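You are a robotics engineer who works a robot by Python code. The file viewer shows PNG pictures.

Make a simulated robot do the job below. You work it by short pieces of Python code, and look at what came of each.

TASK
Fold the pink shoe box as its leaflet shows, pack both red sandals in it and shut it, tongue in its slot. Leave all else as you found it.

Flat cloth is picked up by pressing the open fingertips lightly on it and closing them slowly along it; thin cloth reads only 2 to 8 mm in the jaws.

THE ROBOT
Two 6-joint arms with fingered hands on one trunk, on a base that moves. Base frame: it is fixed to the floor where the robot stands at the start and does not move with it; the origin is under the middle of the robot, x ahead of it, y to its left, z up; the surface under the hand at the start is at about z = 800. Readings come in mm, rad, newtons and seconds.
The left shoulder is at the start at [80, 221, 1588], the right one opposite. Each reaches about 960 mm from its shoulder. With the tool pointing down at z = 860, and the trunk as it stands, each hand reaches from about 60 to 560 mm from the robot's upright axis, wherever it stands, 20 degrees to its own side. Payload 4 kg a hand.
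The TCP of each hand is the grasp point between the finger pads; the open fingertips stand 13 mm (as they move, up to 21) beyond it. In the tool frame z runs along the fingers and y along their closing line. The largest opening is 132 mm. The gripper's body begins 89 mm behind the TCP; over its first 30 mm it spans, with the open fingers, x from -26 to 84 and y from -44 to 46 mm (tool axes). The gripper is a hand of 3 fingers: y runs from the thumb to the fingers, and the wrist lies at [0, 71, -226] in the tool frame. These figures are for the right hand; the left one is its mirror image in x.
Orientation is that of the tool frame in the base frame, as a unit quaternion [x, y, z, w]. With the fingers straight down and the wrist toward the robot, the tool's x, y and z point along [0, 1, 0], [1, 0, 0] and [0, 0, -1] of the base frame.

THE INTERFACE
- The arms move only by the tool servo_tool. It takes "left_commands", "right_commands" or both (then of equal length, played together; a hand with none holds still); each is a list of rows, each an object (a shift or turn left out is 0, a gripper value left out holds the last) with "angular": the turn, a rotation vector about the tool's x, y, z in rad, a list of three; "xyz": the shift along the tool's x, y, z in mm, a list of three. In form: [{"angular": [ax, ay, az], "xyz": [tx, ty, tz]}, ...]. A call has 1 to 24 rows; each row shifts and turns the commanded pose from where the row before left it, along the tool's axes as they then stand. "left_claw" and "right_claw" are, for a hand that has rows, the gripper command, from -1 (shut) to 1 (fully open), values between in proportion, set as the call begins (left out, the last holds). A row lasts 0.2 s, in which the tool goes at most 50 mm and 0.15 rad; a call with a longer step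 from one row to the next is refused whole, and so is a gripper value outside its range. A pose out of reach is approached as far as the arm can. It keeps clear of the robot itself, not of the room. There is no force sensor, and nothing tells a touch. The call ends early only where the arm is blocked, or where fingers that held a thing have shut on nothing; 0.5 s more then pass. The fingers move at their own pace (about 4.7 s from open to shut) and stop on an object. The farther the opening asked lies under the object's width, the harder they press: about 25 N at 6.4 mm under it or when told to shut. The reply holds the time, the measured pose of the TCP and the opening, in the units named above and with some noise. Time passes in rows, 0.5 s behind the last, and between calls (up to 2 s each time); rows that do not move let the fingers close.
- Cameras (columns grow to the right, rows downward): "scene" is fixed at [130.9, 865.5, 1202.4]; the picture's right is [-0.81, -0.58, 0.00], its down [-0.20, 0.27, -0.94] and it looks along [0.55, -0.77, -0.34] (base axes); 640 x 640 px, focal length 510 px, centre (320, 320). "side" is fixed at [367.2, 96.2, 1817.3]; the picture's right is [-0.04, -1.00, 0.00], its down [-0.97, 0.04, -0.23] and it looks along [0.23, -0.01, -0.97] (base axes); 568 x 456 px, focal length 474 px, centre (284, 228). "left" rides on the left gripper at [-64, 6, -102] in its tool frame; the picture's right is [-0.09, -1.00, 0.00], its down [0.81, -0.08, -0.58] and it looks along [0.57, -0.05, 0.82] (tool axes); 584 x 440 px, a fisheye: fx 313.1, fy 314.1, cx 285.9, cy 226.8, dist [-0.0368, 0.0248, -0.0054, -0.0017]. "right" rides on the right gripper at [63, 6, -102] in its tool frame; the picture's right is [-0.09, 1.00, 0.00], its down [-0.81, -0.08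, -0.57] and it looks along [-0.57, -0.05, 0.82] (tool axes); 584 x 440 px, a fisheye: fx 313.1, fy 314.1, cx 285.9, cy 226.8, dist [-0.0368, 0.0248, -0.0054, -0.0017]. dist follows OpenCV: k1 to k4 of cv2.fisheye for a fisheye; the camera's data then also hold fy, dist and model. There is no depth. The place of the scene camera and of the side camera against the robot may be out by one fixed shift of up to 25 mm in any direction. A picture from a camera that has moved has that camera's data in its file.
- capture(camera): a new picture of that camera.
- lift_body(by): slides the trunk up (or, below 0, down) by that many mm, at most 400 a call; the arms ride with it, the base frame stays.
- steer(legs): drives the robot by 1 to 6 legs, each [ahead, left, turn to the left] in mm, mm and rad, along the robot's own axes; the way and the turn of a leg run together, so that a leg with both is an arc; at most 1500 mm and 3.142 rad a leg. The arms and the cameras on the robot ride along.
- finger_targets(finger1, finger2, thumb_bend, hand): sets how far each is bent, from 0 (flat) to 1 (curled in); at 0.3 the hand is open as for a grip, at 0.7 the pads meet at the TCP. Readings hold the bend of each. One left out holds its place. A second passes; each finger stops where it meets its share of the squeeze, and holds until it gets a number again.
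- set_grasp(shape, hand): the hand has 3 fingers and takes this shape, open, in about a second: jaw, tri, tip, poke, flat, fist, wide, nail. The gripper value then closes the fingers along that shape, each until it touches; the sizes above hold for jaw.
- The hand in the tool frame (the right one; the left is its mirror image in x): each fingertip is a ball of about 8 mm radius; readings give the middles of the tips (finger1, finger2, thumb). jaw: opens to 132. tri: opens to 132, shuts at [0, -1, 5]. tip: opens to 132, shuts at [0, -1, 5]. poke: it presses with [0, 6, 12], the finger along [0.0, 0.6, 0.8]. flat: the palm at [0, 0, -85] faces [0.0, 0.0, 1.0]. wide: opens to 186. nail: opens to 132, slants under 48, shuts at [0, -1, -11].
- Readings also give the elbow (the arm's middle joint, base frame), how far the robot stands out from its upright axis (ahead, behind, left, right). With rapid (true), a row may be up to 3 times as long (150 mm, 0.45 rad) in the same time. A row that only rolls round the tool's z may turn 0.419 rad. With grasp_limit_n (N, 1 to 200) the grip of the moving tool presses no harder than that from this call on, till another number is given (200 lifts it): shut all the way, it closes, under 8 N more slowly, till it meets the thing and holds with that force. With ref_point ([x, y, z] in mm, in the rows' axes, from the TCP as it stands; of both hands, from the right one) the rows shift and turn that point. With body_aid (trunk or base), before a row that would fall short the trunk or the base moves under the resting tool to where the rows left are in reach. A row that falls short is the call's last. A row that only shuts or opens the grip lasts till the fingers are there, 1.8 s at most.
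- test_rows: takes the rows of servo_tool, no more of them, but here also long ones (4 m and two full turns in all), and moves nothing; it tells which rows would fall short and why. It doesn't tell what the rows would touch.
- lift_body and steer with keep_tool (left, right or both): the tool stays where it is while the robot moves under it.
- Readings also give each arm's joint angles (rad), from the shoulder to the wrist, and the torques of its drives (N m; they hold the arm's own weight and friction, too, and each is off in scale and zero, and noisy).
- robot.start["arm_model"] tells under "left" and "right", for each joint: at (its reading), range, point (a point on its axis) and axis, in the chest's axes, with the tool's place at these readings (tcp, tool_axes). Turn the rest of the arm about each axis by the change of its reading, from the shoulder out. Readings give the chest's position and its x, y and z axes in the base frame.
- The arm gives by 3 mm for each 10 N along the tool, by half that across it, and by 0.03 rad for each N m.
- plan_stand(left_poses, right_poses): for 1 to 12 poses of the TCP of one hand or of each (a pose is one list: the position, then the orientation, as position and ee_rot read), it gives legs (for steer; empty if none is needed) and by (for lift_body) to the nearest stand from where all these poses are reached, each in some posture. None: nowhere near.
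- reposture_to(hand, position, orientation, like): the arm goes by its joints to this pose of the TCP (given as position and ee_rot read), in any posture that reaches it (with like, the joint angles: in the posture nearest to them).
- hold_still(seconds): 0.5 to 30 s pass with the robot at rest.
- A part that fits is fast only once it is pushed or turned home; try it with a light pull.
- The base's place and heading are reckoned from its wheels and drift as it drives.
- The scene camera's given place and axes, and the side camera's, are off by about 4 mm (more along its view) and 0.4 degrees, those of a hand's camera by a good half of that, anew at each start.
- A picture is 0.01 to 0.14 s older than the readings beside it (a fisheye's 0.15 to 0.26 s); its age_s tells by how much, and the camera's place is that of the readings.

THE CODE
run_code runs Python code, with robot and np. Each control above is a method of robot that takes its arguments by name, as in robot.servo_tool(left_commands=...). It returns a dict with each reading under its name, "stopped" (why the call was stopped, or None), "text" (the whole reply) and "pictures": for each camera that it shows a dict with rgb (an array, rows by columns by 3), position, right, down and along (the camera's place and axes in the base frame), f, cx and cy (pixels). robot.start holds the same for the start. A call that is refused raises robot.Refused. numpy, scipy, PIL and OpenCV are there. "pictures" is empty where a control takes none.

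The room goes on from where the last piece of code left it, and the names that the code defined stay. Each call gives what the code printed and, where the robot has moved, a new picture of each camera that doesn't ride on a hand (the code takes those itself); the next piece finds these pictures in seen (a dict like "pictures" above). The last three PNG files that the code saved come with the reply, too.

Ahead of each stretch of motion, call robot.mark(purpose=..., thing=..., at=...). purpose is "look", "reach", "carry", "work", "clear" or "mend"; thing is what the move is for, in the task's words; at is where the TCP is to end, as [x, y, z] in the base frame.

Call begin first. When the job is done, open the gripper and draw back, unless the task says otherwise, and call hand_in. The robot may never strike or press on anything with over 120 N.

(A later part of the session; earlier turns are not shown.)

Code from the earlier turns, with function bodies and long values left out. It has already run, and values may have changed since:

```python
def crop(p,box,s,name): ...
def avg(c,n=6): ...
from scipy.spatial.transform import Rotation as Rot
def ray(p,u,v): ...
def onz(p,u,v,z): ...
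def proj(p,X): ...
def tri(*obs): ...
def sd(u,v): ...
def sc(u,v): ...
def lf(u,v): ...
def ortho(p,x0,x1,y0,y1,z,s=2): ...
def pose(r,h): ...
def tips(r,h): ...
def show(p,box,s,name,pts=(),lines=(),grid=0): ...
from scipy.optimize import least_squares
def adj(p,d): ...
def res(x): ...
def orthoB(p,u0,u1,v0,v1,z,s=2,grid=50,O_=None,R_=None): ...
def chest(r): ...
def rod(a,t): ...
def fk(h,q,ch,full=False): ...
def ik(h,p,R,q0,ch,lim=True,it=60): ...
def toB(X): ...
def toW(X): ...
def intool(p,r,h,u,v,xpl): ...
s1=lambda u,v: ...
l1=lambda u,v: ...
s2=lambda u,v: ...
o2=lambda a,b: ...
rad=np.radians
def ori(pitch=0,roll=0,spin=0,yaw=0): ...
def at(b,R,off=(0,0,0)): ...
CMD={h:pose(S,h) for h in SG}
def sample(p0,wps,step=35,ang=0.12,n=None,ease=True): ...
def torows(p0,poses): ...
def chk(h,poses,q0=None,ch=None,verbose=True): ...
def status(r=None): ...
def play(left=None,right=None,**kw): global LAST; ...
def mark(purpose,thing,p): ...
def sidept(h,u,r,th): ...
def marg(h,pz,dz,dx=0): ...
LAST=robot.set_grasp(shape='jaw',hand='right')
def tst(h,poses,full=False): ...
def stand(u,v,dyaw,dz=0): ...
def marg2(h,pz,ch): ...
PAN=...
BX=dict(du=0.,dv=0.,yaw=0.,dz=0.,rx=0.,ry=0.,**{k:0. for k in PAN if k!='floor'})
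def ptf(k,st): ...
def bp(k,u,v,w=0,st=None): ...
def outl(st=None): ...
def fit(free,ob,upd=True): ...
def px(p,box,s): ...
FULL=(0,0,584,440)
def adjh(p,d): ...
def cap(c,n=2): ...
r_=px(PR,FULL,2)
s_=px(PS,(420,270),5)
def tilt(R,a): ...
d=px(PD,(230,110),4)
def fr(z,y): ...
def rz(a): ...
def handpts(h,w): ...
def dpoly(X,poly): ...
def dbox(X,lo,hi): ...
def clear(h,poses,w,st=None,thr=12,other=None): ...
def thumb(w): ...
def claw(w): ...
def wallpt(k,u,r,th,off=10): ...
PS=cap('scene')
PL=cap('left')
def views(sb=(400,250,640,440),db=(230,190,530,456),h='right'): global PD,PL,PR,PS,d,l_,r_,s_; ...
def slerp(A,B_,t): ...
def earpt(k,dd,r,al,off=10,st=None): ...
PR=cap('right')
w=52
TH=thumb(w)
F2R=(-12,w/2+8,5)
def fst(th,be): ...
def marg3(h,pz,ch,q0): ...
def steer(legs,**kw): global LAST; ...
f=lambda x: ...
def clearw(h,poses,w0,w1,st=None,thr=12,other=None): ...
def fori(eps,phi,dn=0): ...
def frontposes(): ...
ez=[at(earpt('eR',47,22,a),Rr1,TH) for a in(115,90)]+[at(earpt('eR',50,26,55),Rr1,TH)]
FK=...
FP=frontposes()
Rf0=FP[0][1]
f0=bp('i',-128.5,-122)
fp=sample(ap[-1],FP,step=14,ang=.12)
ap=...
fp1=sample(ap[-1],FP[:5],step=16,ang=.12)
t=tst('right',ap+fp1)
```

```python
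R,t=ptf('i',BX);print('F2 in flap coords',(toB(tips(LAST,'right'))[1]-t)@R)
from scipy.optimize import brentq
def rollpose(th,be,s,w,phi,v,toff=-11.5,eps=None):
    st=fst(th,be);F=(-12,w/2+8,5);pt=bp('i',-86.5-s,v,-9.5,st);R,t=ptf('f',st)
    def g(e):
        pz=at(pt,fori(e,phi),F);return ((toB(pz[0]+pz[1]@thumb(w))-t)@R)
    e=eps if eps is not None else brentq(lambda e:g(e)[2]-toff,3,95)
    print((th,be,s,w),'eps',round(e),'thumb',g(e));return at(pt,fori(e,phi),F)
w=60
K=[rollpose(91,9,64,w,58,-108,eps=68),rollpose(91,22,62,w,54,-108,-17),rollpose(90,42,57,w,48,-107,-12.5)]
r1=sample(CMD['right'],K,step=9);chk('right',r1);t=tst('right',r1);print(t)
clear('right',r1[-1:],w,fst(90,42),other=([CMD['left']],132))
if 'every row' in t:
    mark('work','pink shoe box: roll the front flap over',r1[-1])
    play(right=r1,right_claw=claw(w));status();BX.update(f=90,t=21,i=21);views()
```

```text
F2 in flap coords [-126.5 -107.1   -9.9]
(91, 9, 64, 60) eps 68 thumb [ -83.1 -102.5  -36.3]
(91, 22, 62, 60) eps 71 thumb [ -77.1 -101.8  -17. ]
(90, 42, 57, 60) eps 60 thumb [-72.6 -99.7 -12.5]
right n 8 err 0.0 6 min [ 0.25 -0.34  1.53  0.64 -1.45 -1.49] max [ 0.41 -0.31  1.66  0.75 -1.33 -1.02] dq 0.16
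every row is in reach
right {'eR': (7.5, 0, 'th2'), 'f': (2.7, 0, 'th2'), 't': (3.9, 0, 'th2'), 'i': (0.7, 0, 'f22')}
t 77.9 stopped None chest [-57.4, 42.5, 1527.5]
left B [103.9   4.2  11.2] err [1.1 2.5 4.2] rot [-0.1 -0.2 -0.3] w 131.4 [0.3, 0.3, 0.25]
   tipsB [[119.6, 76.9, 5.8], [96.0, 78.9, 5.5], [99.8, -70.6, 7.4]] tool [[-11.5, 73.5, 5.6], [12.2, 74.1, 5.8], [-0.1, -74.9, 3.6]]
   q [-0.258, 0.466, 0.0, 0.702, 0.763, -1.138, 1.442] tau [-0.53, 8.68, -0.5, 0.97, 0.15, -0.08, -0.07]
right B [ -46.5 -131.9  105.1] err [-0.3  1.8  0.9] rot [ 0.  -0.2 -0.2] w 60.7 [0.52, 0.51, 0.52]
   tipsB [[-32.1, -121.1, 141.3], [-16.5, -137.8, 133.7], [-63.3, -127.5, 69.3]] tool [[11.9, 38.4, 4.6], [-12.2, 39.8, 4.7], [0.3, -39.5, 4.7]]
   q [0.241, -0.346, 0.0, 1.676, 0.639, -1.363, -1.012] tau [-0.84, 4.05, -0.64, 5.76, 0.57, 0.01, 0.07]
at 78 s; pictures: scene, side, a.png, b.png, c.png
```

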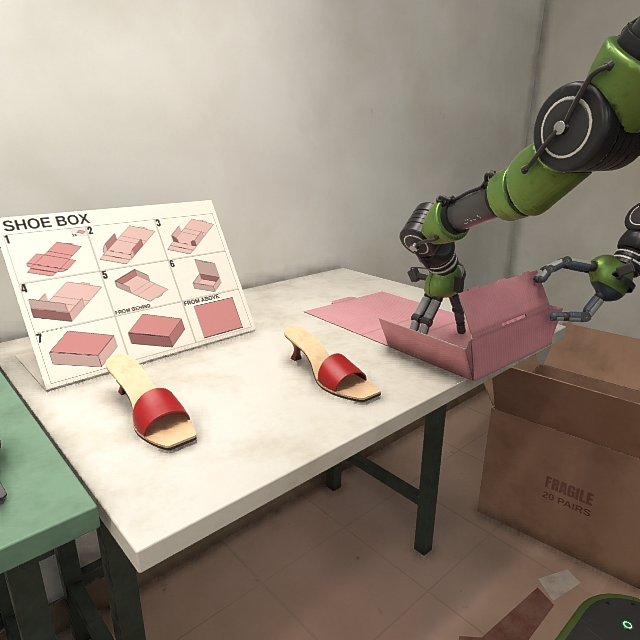

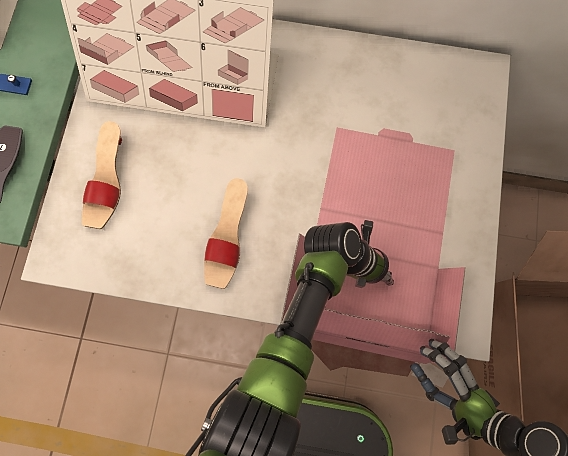

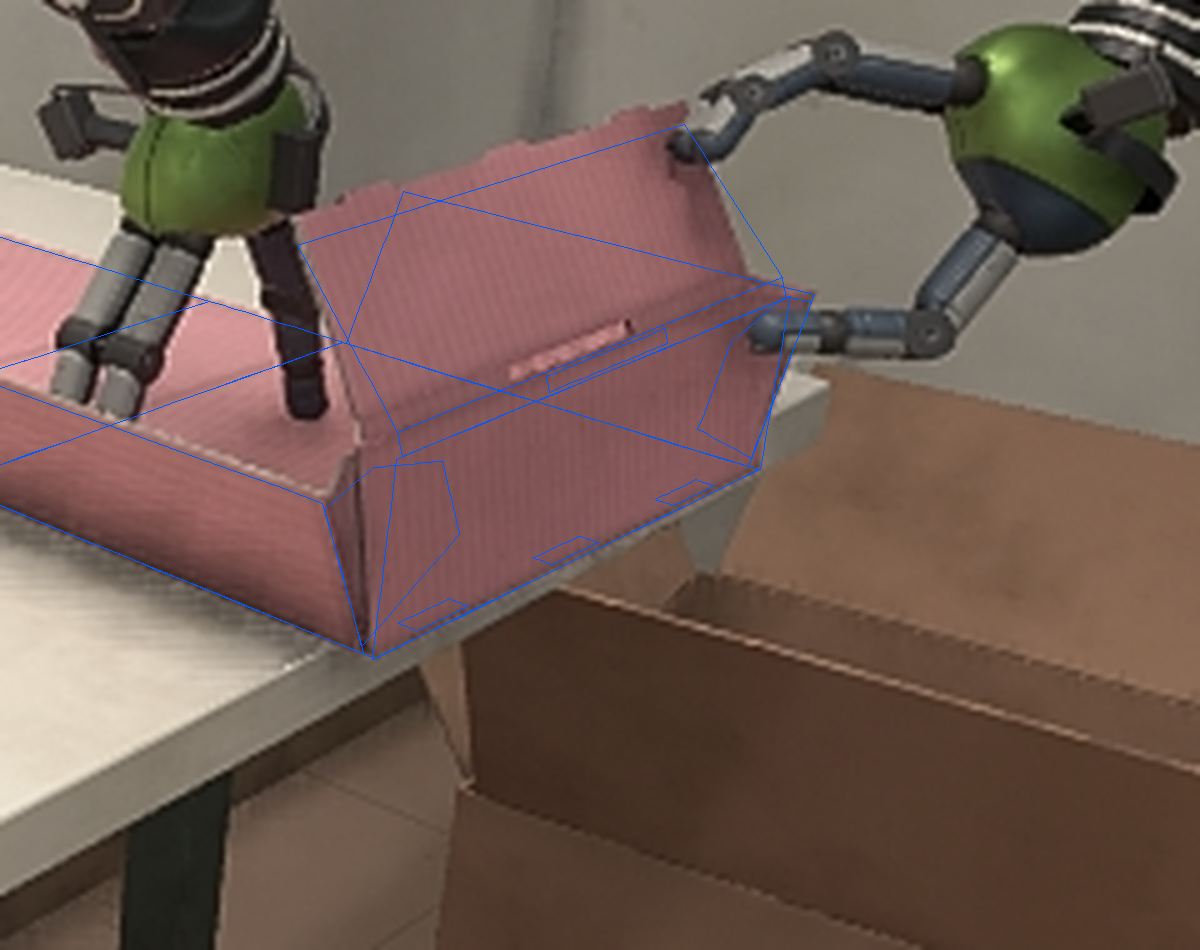

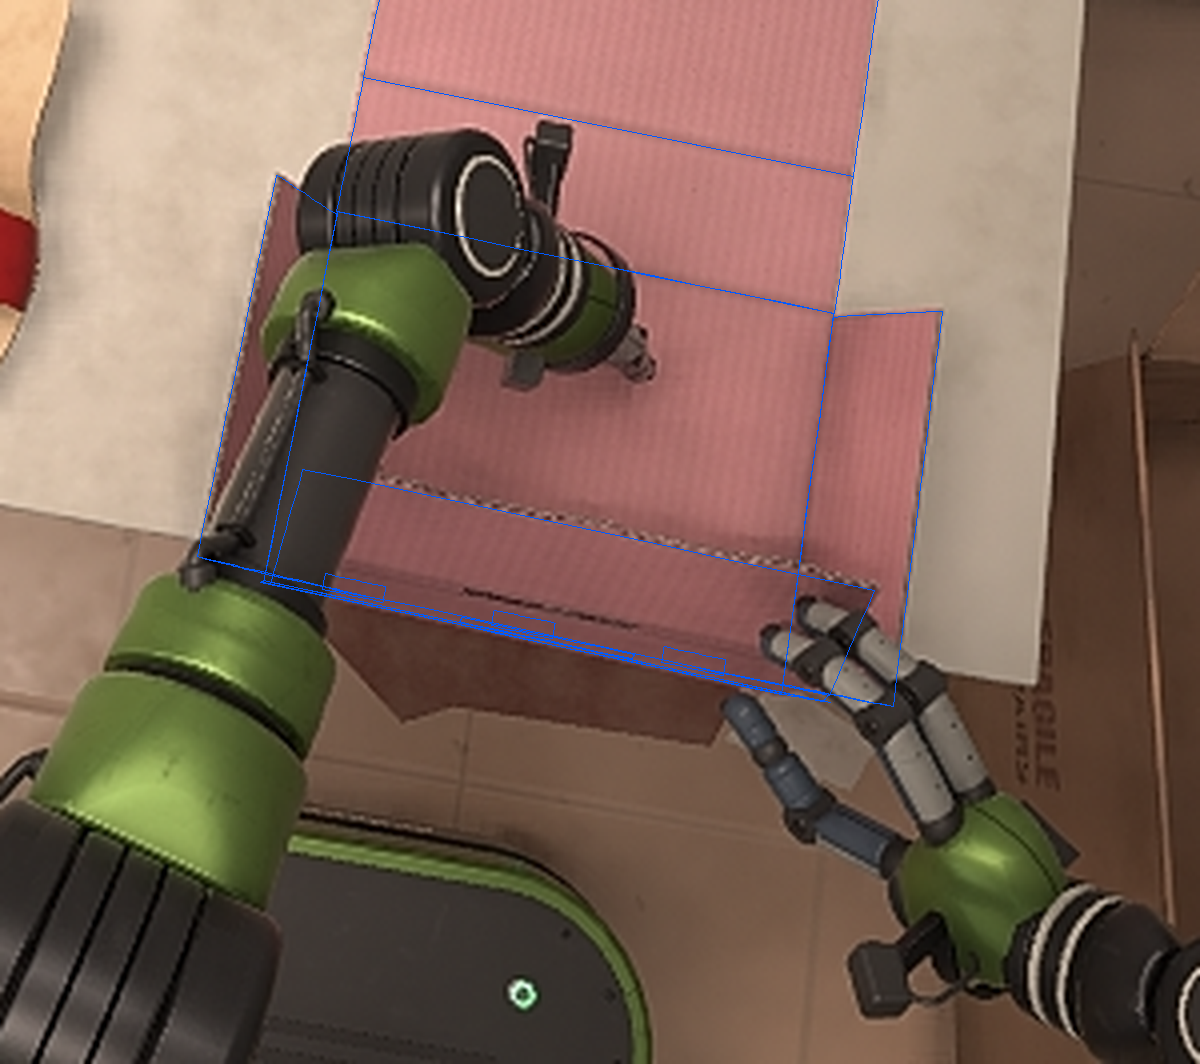

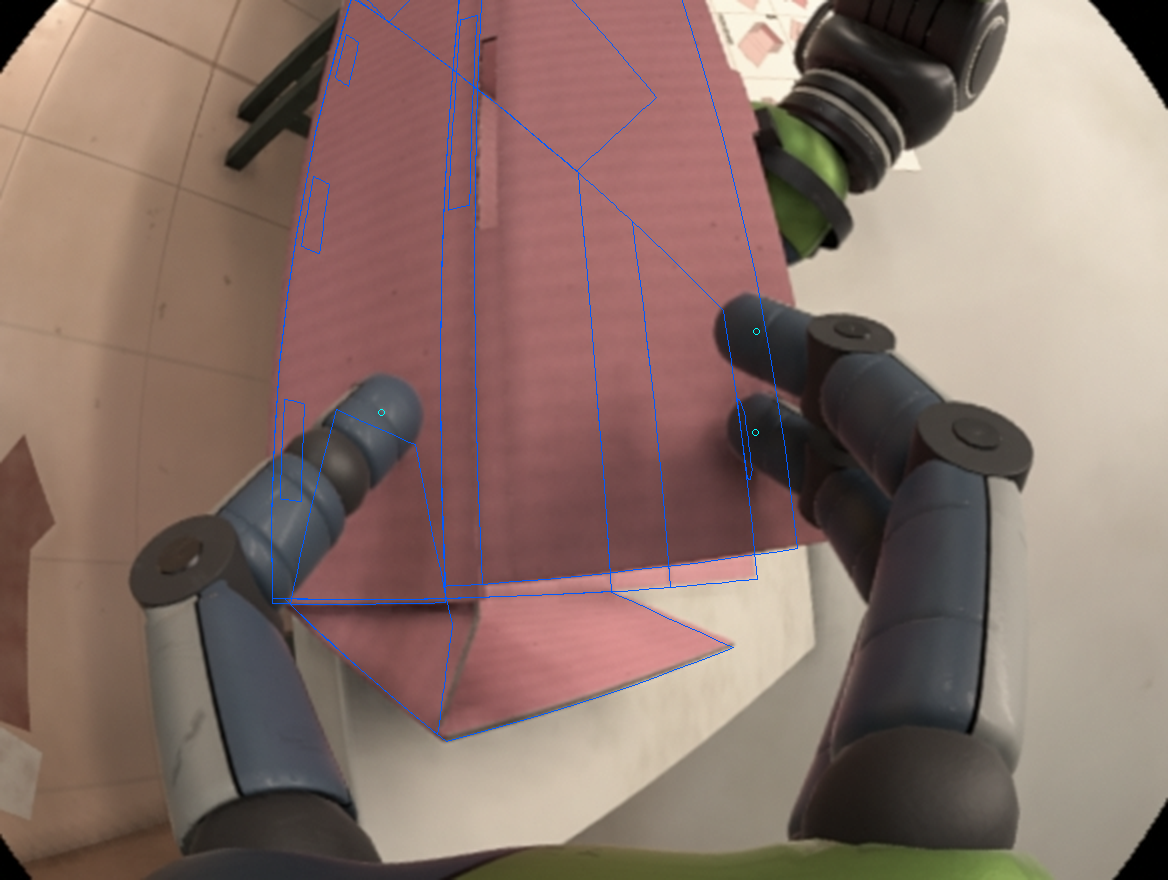

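```python
def fitf(ob,extra=()):
    def f(x):
        st=dict(BX,f=x[0],t=x[1]/2,i=x[1]/2,**dict(zip(extra,x[2:])));return np.concatenate([proj(p,toW(bp(k,u,v,0,st)))-[a,b] for (k,u,v),(p,a,b) in ob])
    s=least_squares(f,[BX['f'],BX['t']+BX['i']]+[BX[k] for k in extra]);print(s.x,s.fun.reshape(-1,2).round(1).tolist());BX.update(f=s.x[0],t=s.x[1]/2,i=s.x[1]/2,**dict(zip(extra,s.x[2:])))
    R,t=ptf('i',BX);print('fingers in flap coords',(toB(tips(LAST,'right'))[:2]-t)@R)
fitf([(('f',-78,137),s_(356,446)),(('i',-158.7,130.8),s_(291,217)),(('i',-158.7,-130.8),s_(687,101)),(('t',-82,41.5),s_(510,375)),(('t',-82,-41.5),s_(630,327)),(('i',-158.7,-130.8),d(877,585)),(('t',-82,-41.5),d(638,628)),(('t',-82,-41.5),r_(488,228))])
```

```text
[100.5  19.8] [[1.1, 1.0], [1.0, 1.3], [-0.7, 0.9], [0.7, 0.6], [0.5, 0.7], [1.0, 0.4], [-0.2, -0.0], [0.6, 1.3]]
fingers in flap coords [[-139.3  -89.5  -29. ]
 [-140.9 -105.6  -11.1]]
at 78 s; pictures: none, as the robot has not moved
```

```python
K=[rollpose(93,45,53,w,43,-106),rollpose(91,66,50,w,37,-106)]
r1=sample(CMD['right'],K,step=8,ease=False);t=tst('right',r1);print(t)
if 'every row' in t:
    mark('work','pink shoe box: roll the front flap over',r1[-1])
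    play(right=r1);status();BX.update(f=91,t=33,i=33);views()
```

```text
(93, 45, 53, 60) eps 58 thumb [-67.3 -97.9 -11.5]
(91, 66, 50, 60) eps 46 thumb [-62.8 -97.  -11.5]
every row is in reach
t 79.2 stopped None chest [-57.2, 42.7, 1527.5]
left B [103.8   4.2  10.8] err [1.  2.6 3.8] rot [-0.1 -0.3 -0.3] w 130.7 [0.3, 0.3, 0.3]
   tipsB [[119.5, 77.0, 5.5], [96.0, 78.7, 5.2], [99.3, -71.6, 6.6]] tool [[-11.5, 73.5, 5.6], [12.0, 73.9, 5.7], [0.2, -76.0, 4.0]]
   q [-0.26, 0.464, 0.0, 0.702, 0.763, -1.136, 1.442] tau [-0.35, 9.97, -0.4, 0.72, 0.16, -0.27, 0.06]
right B [ -37.2 -129.1   90.6] err [-0.6  1.8  0.7] rot [-0.4 -0.3 -0.5] w 59.5 [0.52, 0.52, 0.52]
   tipsB [[-12.9, -117.7, 120.9], [-4.0, -137.5, 110.8], [-61.5, -125.1, 59.3]] tool [[11.9, 38.4, 4.6], [-12.1, 37.7, 4.3], [0.3, -39.5, 4.7]]
   q [0.079, -0.319, 0.0, 1.733, 0.478, -1.438, -0.555] tau [-1.48, 3.67, -0.53, 6.09, 0.29, -0.08, 0.03]
at 79 s; pictures: scene, side, a.png, b.png, c.png
```

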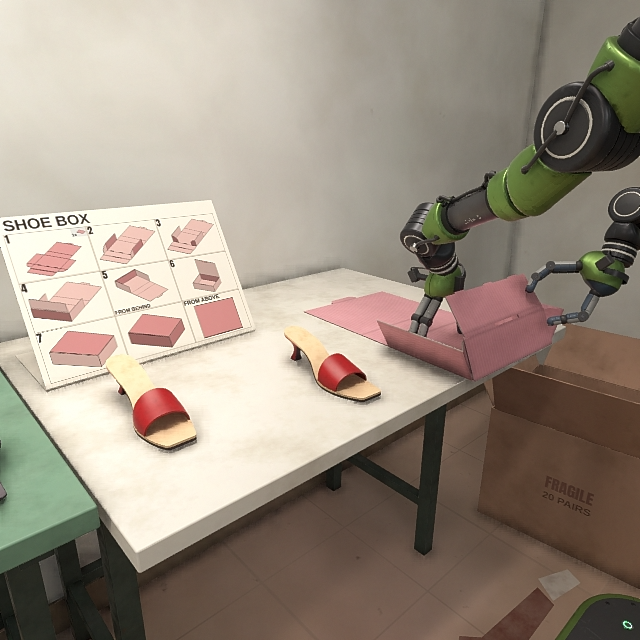

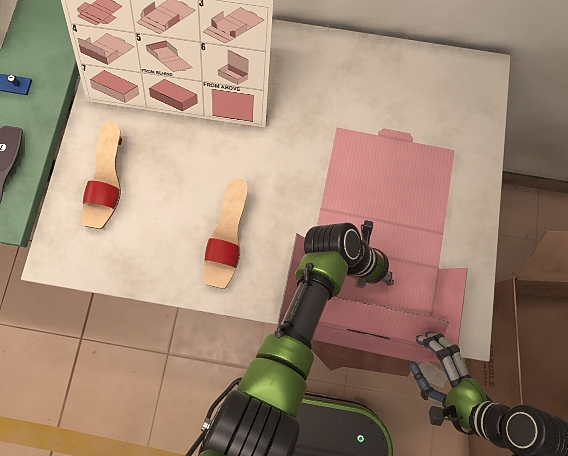

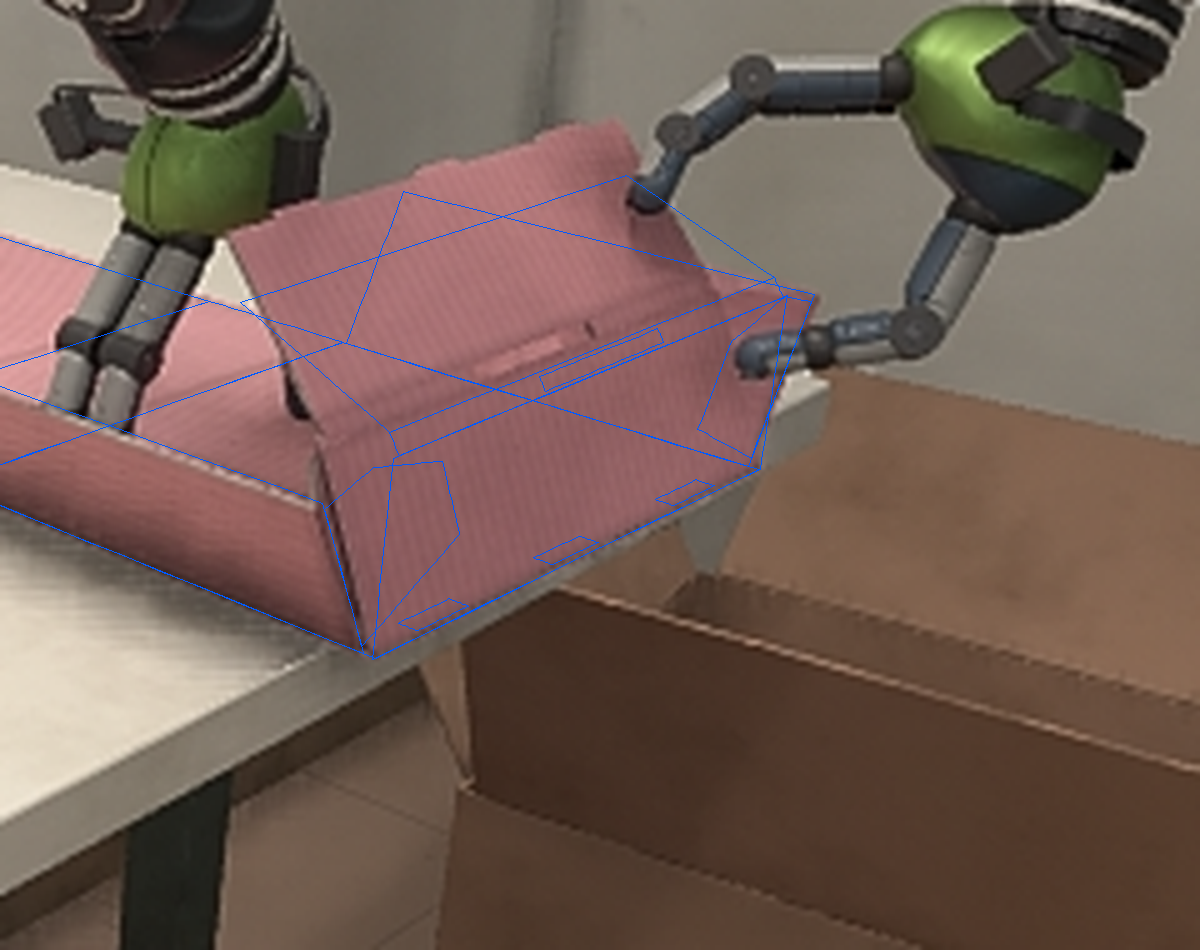

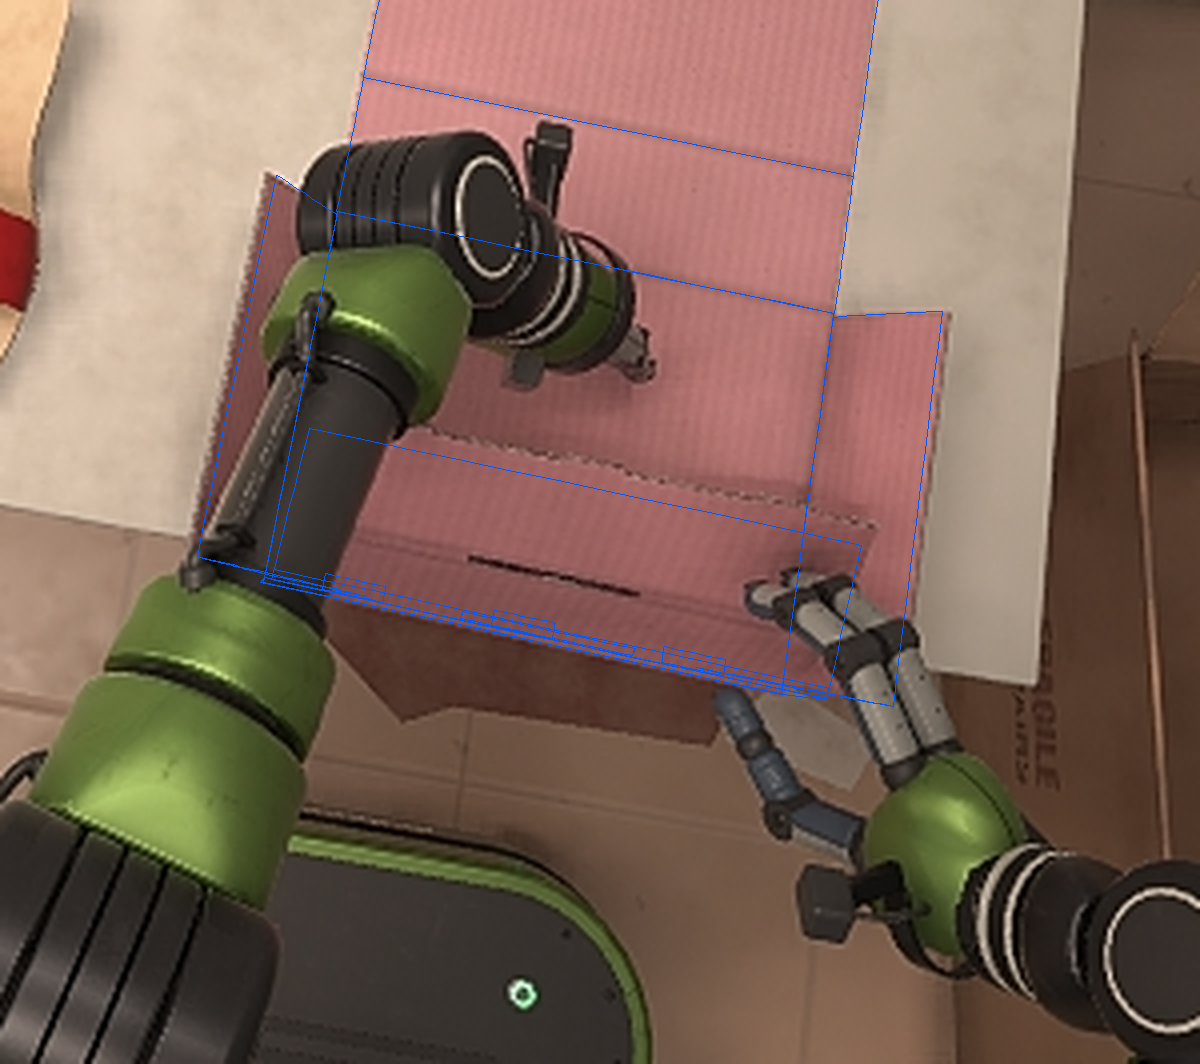

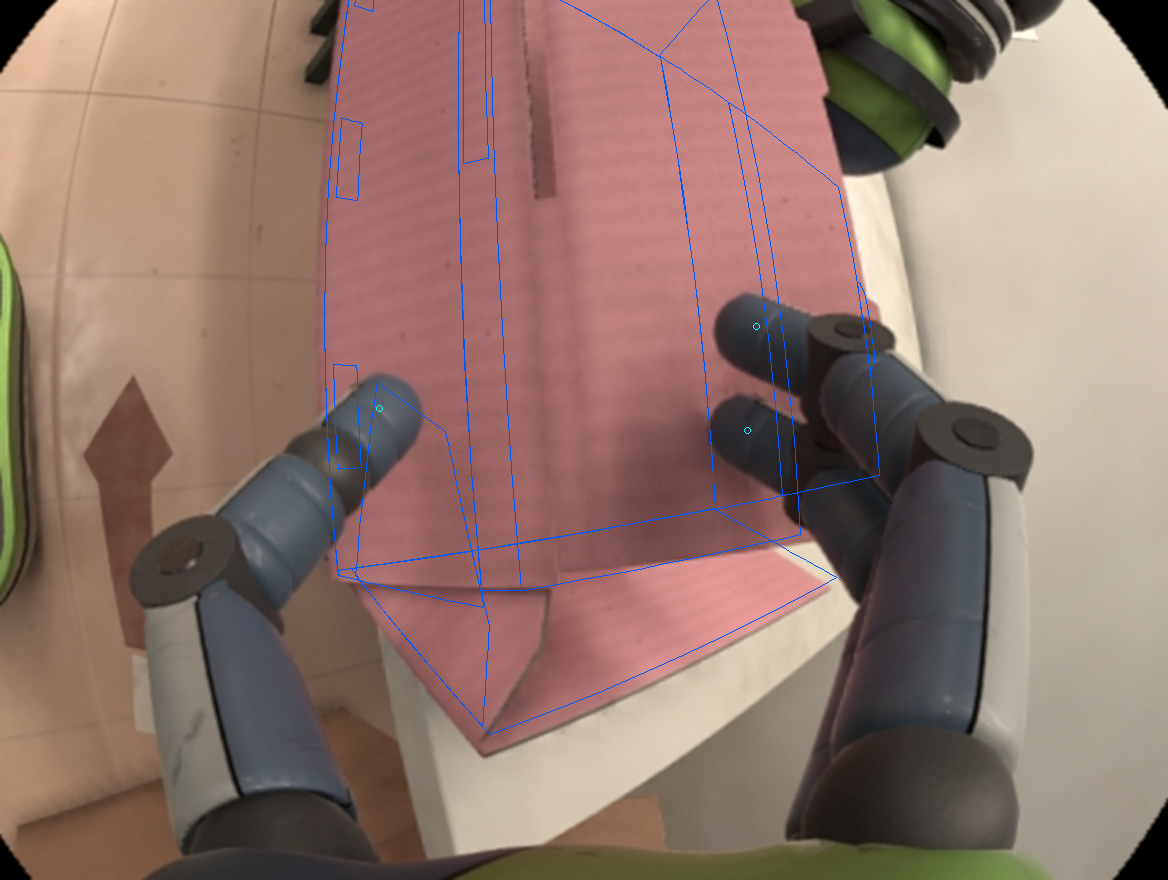

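```python
BX.update(f=110,t=12,i=12,eL=125,eR=125)
fitf([(('f',-78,137),s_(322,438)),(('i',-158.7,130.8),s_(228,232)),(('i',-158.7,-130.8),s_(617,118)),(('t',-82,41.5),s_(474,372)),(('t',-82,-41.5),s_(592,330)),(('i',-158.7,-130.8),d(877,526)),(('t',-82,-41.5),d(640,595)),(('t',-82,-41.5),r_(546,198)),(('sL',196,211),d(264,171)),(('sR',196,-211),d(951,314))],('sL','sR'))
w=76
K=[rollpose(110,32,49,68,36,-106,-20),rollpose(107,44,63,w,34,-106,-14)]
r1=sample(CMD['right'],K,step=8);t=tst('right',r1);print(t);clear('right',r1[-1:],w,fst(107,44),other=([CMD['left']],132))
if 'every row' in t:
    mark('work','pink shoe box: roll the front flap over',r1[-1])
    play(right=r1,right_claw=claw(w));status();BX.update(f=107,t=22,i=22);views()
```

```text
[112.1  18.2  56.2  59. ] [[0.4, 2.4], [0.4, 1.5], [0.3, 0.8], [0.1, 1.3], [0.4, 0.3], [0.6, 0.6], [0.0, 0.2], [1.7, -1.1], [-0.0, 0.8], [-0.0, 0.0]]
fingers in flap coords [[-123.6  -85.4  -25.5]
 [-122.2 -104.9  -11.5]]
(110, 32, 49, 68) eps 47 thumb [-57.5 -96.9 -20. ]
(107, 44, 63, 76) eps 42 thumb [-61.8 -96.6 -14. ]
every row is in reach
right {'f': (4.2, 0, 'th2'), 't': (11.7, 0, 'th2'), 'i': (0.7, 0, 'f22')}
t 80.6 stopped None chest [-57.0, 42.2, 1527.5]
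left B [103.9   3.8  11. ] err [1.1 2.1 4. ] rot [ 0.  -0.1 -0.1] w 131.7 [0.3, 0.3, 0.3]
   tipsB [[119.4, 76.5, 5.7], [96.0, 78.2, 5.6], [99.5, -71.5, 6.7]] tool [[-11.5, 73.5, 5.6], [12.0, 73.9, 5.7], [0.3, -75.4, 4.0]]
   q [-0.26, 0.464, 0.0, 0.705, 0.763, -1.136, 1.445] tau [-0.35, 9.38, -0.23, 1.02, 0.03, -0.11, -0.04]
right B [ -14.3 -128.5   93.4] err [-0.   2.6 -0.3] rot [-0.1 -0.1 -0.3] w 76.7 [0.47, 0.45, 0.47]
   tipsB [[18.2, -117.4, 126.2], [29.4, -137.1, 118.3], [-46.3, -125.4, 59.4]] tool [[11.9, 45.8, 4.7], [-11.9, 49.3, 5.5], [-0.5, -46.6, 4.0]]
   q [0.042, -0.248, 0.0, 1.719, 0.442, -1.529, -0.424] tau [-1.45, 6.64, -0.62, 6.66, 0.79, 0.3, -0.08]
at 81 s; pictures: scene, side, a.png, b.png, c.png
```

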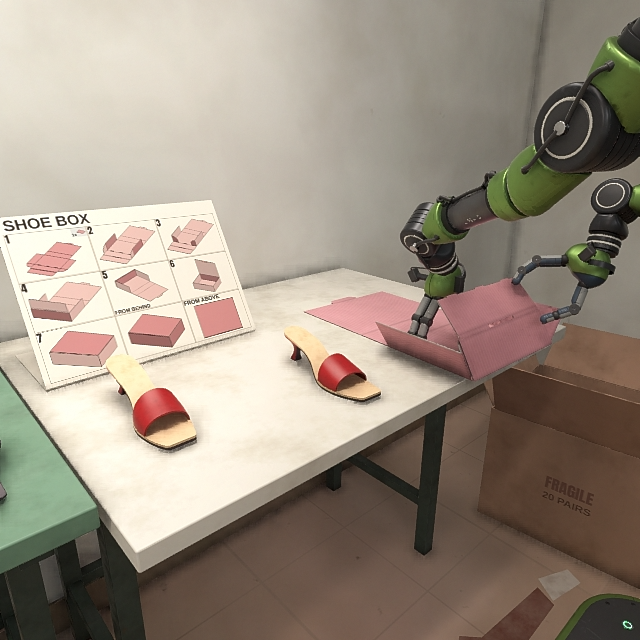

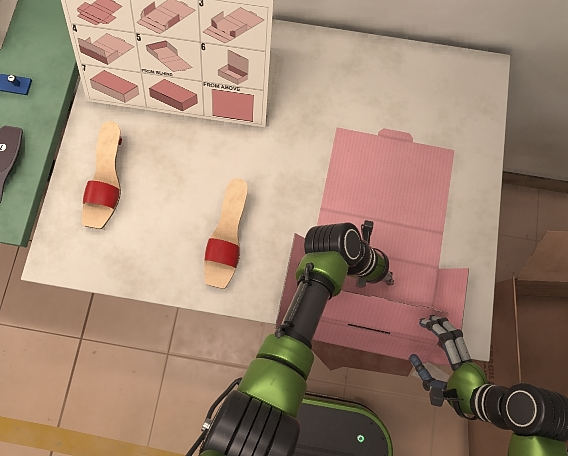

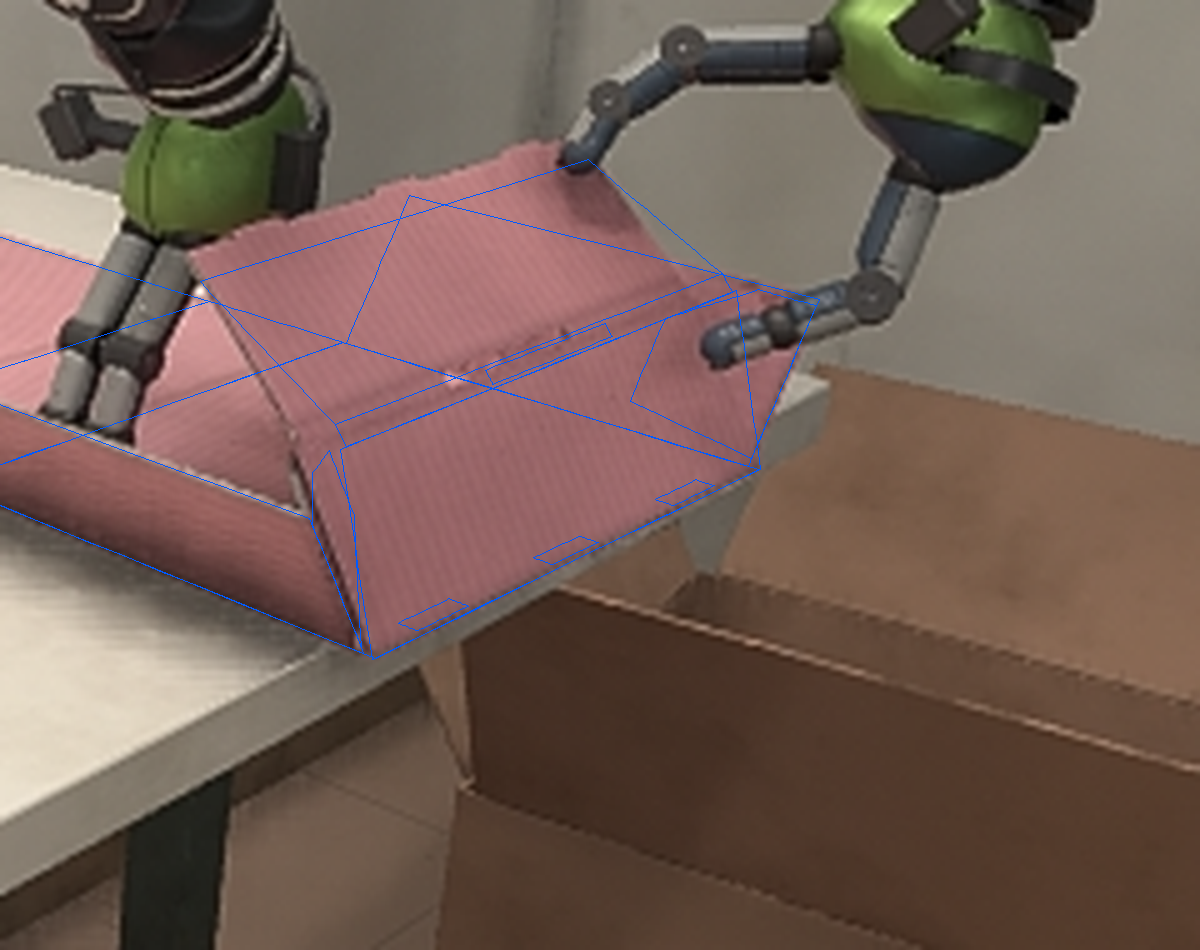

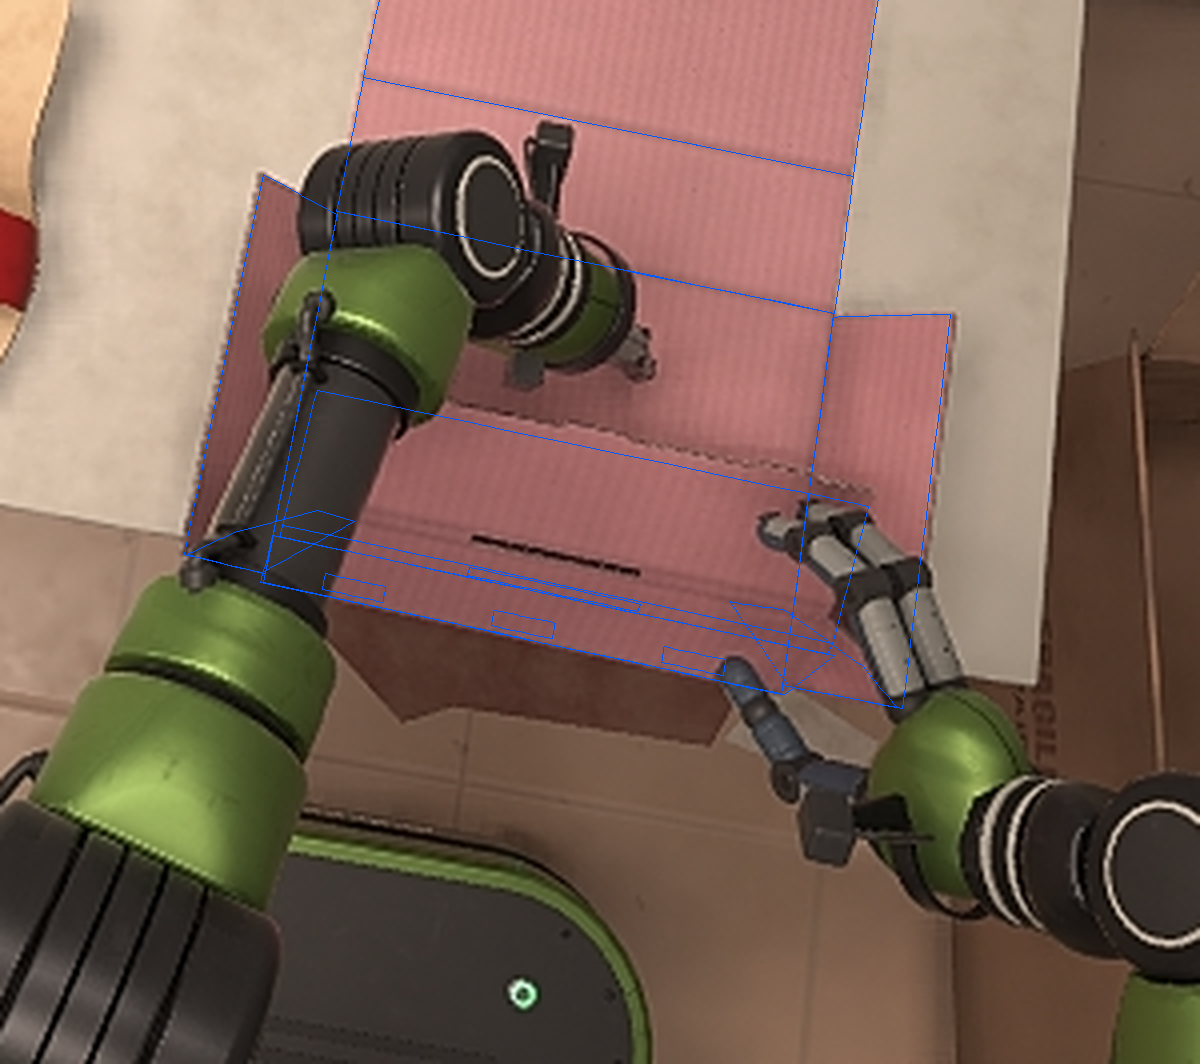

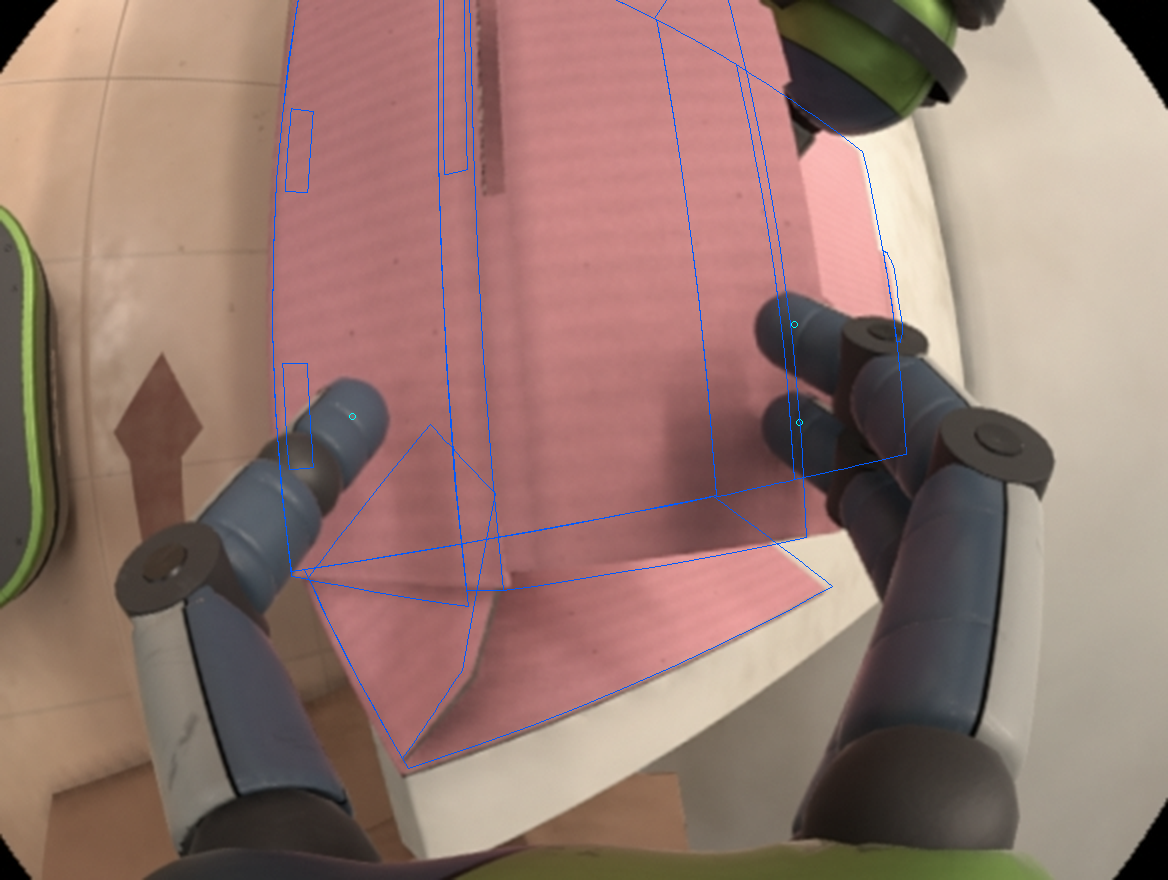

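```python
HZ=1.25
def ptf(k,st):
    if k=='floor': return Rot.from_euler('ZYX',[st['yaw'],st['ry'],st['rx']],degrees=True).as_matrix(),np.array([st['du'],st['dv'],1.2+st['dz']])
    par,p,a,_=PAN[k];R,t=ptf(par,st);p=np.array([*p,HZ]);Rj=rod(np.array([*a,0.]),rad(st[k]))
    return R@Rj,t+R@(p-Rj@p)
_outl=outl
def outl(st=None):
    L=_outl(st)
    for c in(-89,0,89):L.append([toW(bp('i',u,c+v,0,st)) for u,v in[(-158.7,-15),(-161.5,-14),(-161.5,14),(-158.7,15)]])
    return L
fitf([(('f',-78,137),s_(293,436)),(('i',-158.7,130.8),s_(188,251)),(('t',-82,41.5),s_(445,377)),(('t',-82,-41.5),s_(568,335)),(('i',-158.7,-130.8),d(874,491)),(('t',-82,-41.5),d(641,573)),(('t',-82,41.5),d(472,538)),(('t',-82,-41.5),r_(494,194)),(('f',-78,-137),r_(511,587)),(('f',-3,-137),r_(290,574)),(('sL',196,211),d(261,171)),(('sR',196,-211),d(956,314))],('sL','sR','dz','du','dv'))
show(PR,(330,60,500,300),5,'a.png',tips(LAST,'right'),outl());show(PS,(480,260,560,330),12,'b.png',tips(LAST,'right'),outl())
```

```text
[120.4  16.5  55.9  56.7  -3.3 -43.3 -30.8] [[1.3, 3.6], [0.3, 1.2], [0.8, 1.2], [0.2, 0.2], [0.3, 0.7], [-0.1, 0.6], [-0.1, 0.3], [2.0, -1.1], [-0.2, -0.0], [0.4, 0.9], [-0.0, 0.4], [-0.1, 0.2]]
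fingers in flap coords [[-142.5  -84.2  -22.8]
 [-145.7 -103.6   -8.8]]
at 81 s; pictures: a.png, b.png
```

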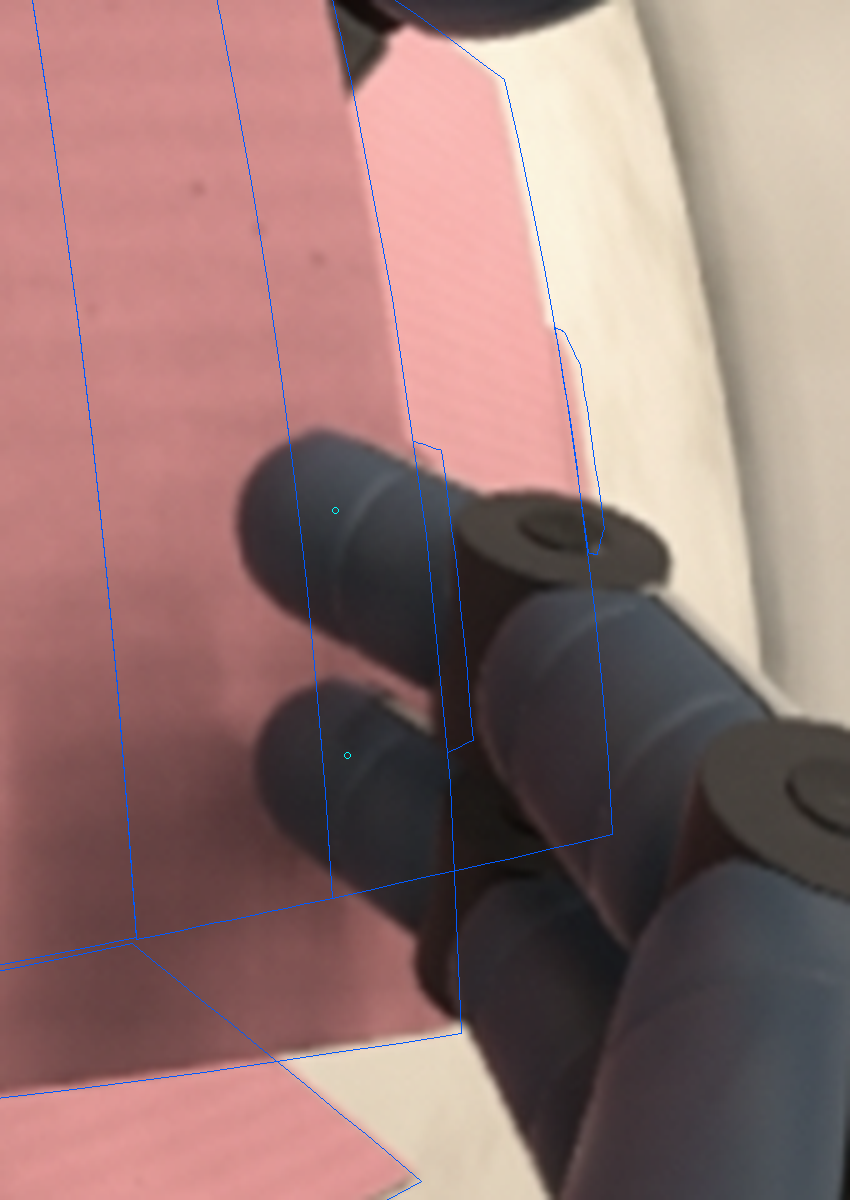

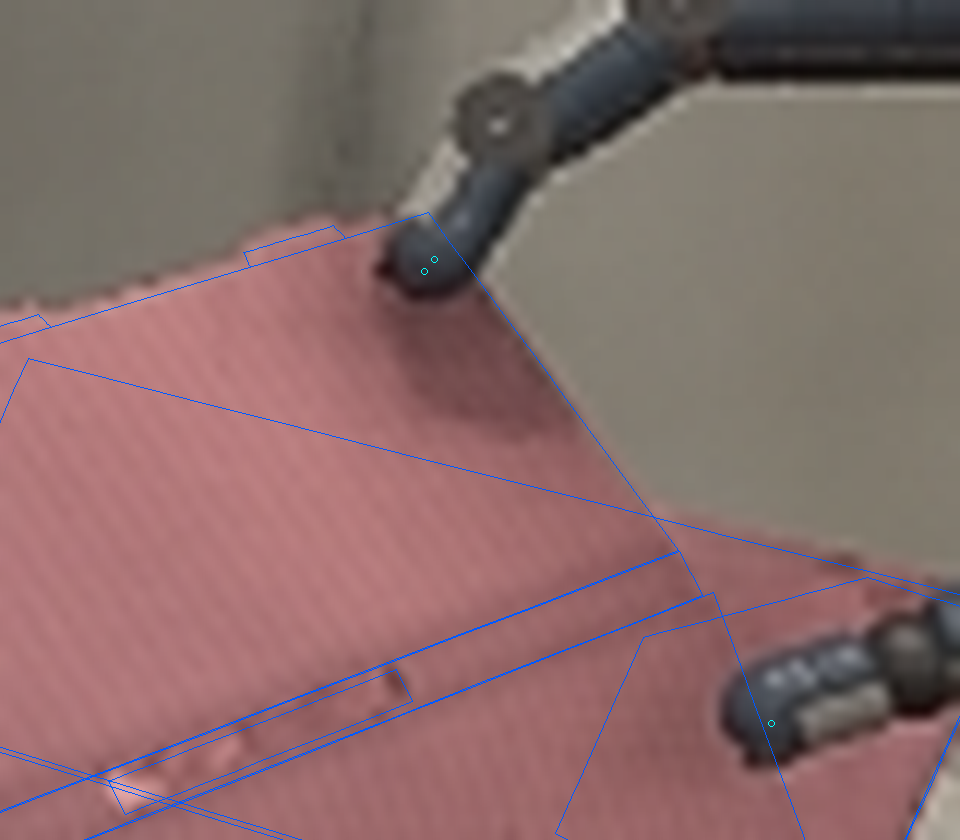

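```python
BX['dz']=-2.8
F=(-12,w/2+8,5)
def edgepose(th,be,nel,eps,phi,v=-90):
    st=fst(th,be);pt=bp('i',-161.5,v,-1,st)+8*(rz(BX['yaw'])@np.array([np.cos(rad(nel)),0,np.sin(rad(nel))]));pz=at(pt,fori(eps,phi),F)
    R,t=ptf('f',st);print((th,be,nel),'ball',pt,'thumb',(toB(pz[0]+pz[1]@thumb(w))-t)@R);return pz
K=[rollpose(112,18,66,w,30,-98,eps=40),rollpose(104,18,74,w,26,-91,eps=40),edgepose(102,20,115,40,25),edgepose(101,22,88,40,25)]
r1=sample(CMD['right'],K,step=[10,10,5,4]);t=tst('right',r1);print(t,len(r1))
if 'every row' in t:
    mark('work','pink shoe box: roll the front flap over',r1[-1])
    play(right=r1);status();BX.update(f=101,t=11,i=11,eL=112,eR=112);views()
    show(PS,(490,250,570,330),12,'b.png',tips(LAST,'right'),outl())
```

```text
(112, 18, 66, 76) eps 40 thumb [-73.6 -88.1 -37. ]
(104, 18, 74, 76) eps 40 thumb [-88.5 -80.7 -44.4]
(102, 20, 115) ball [   3.6 -122.6  152.9] thumb [-94.4 -79.5 -40.5]
(101, 22, 88) ball [   7.1 -122.7  153.3] thumb [-96.1 -79.5 -35.5]
every row is in reach 8
t 82.9 stopped None chest [-57.0, 42.4, 1527.5]
left B [103.9   4.   11.1] err [1.1 2.3 4.1] rot [ 0.2 -0.2 -0.1] w 131.9 [0.3, 0.3, 0.3]
   tipsB [[119.4, 76.7, 6.0], [95.4, 78.8, 5.8], [99.4, -71.3, 6.6]] tool [[-11.5, 73.5, 5.6], [12.6, 74.2, 5.7], [0.3, -75.4, 4.0]]
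   q [-0.262, 0.464, 0.0, 0.705, 0.759, -1.136, 1.449] tau [-0.26, 9.56, 0.01, 0.37, 0.15, -0.08, -0.05]
right B [ -34.6 -109.3  130.7] err [-0.6  3.1 -0.4] rot [-0.2 -0.  -0.2] w 76.3 [0.47, 0.47, 0.47]
   tipsB [[0.5, -97.9, 160.7], [8.4, -119.3, 153.0], [-67.7, -106.9, 97.8]] tool [[11.9, 45.8, 4.7], [-12.1, 47.5, 6.3], [-0.5, -46.6, 4.0]]
   q [-0.148, -0.318, 0.0, 1.932, 0.33, -1.595, -0.079] tau [-1.34, 5.85, -0.54, 7.21, 0.47, 0.32, -0.1]
at 83 s; pictures: scene, side, a.png, c.png, b.png
```

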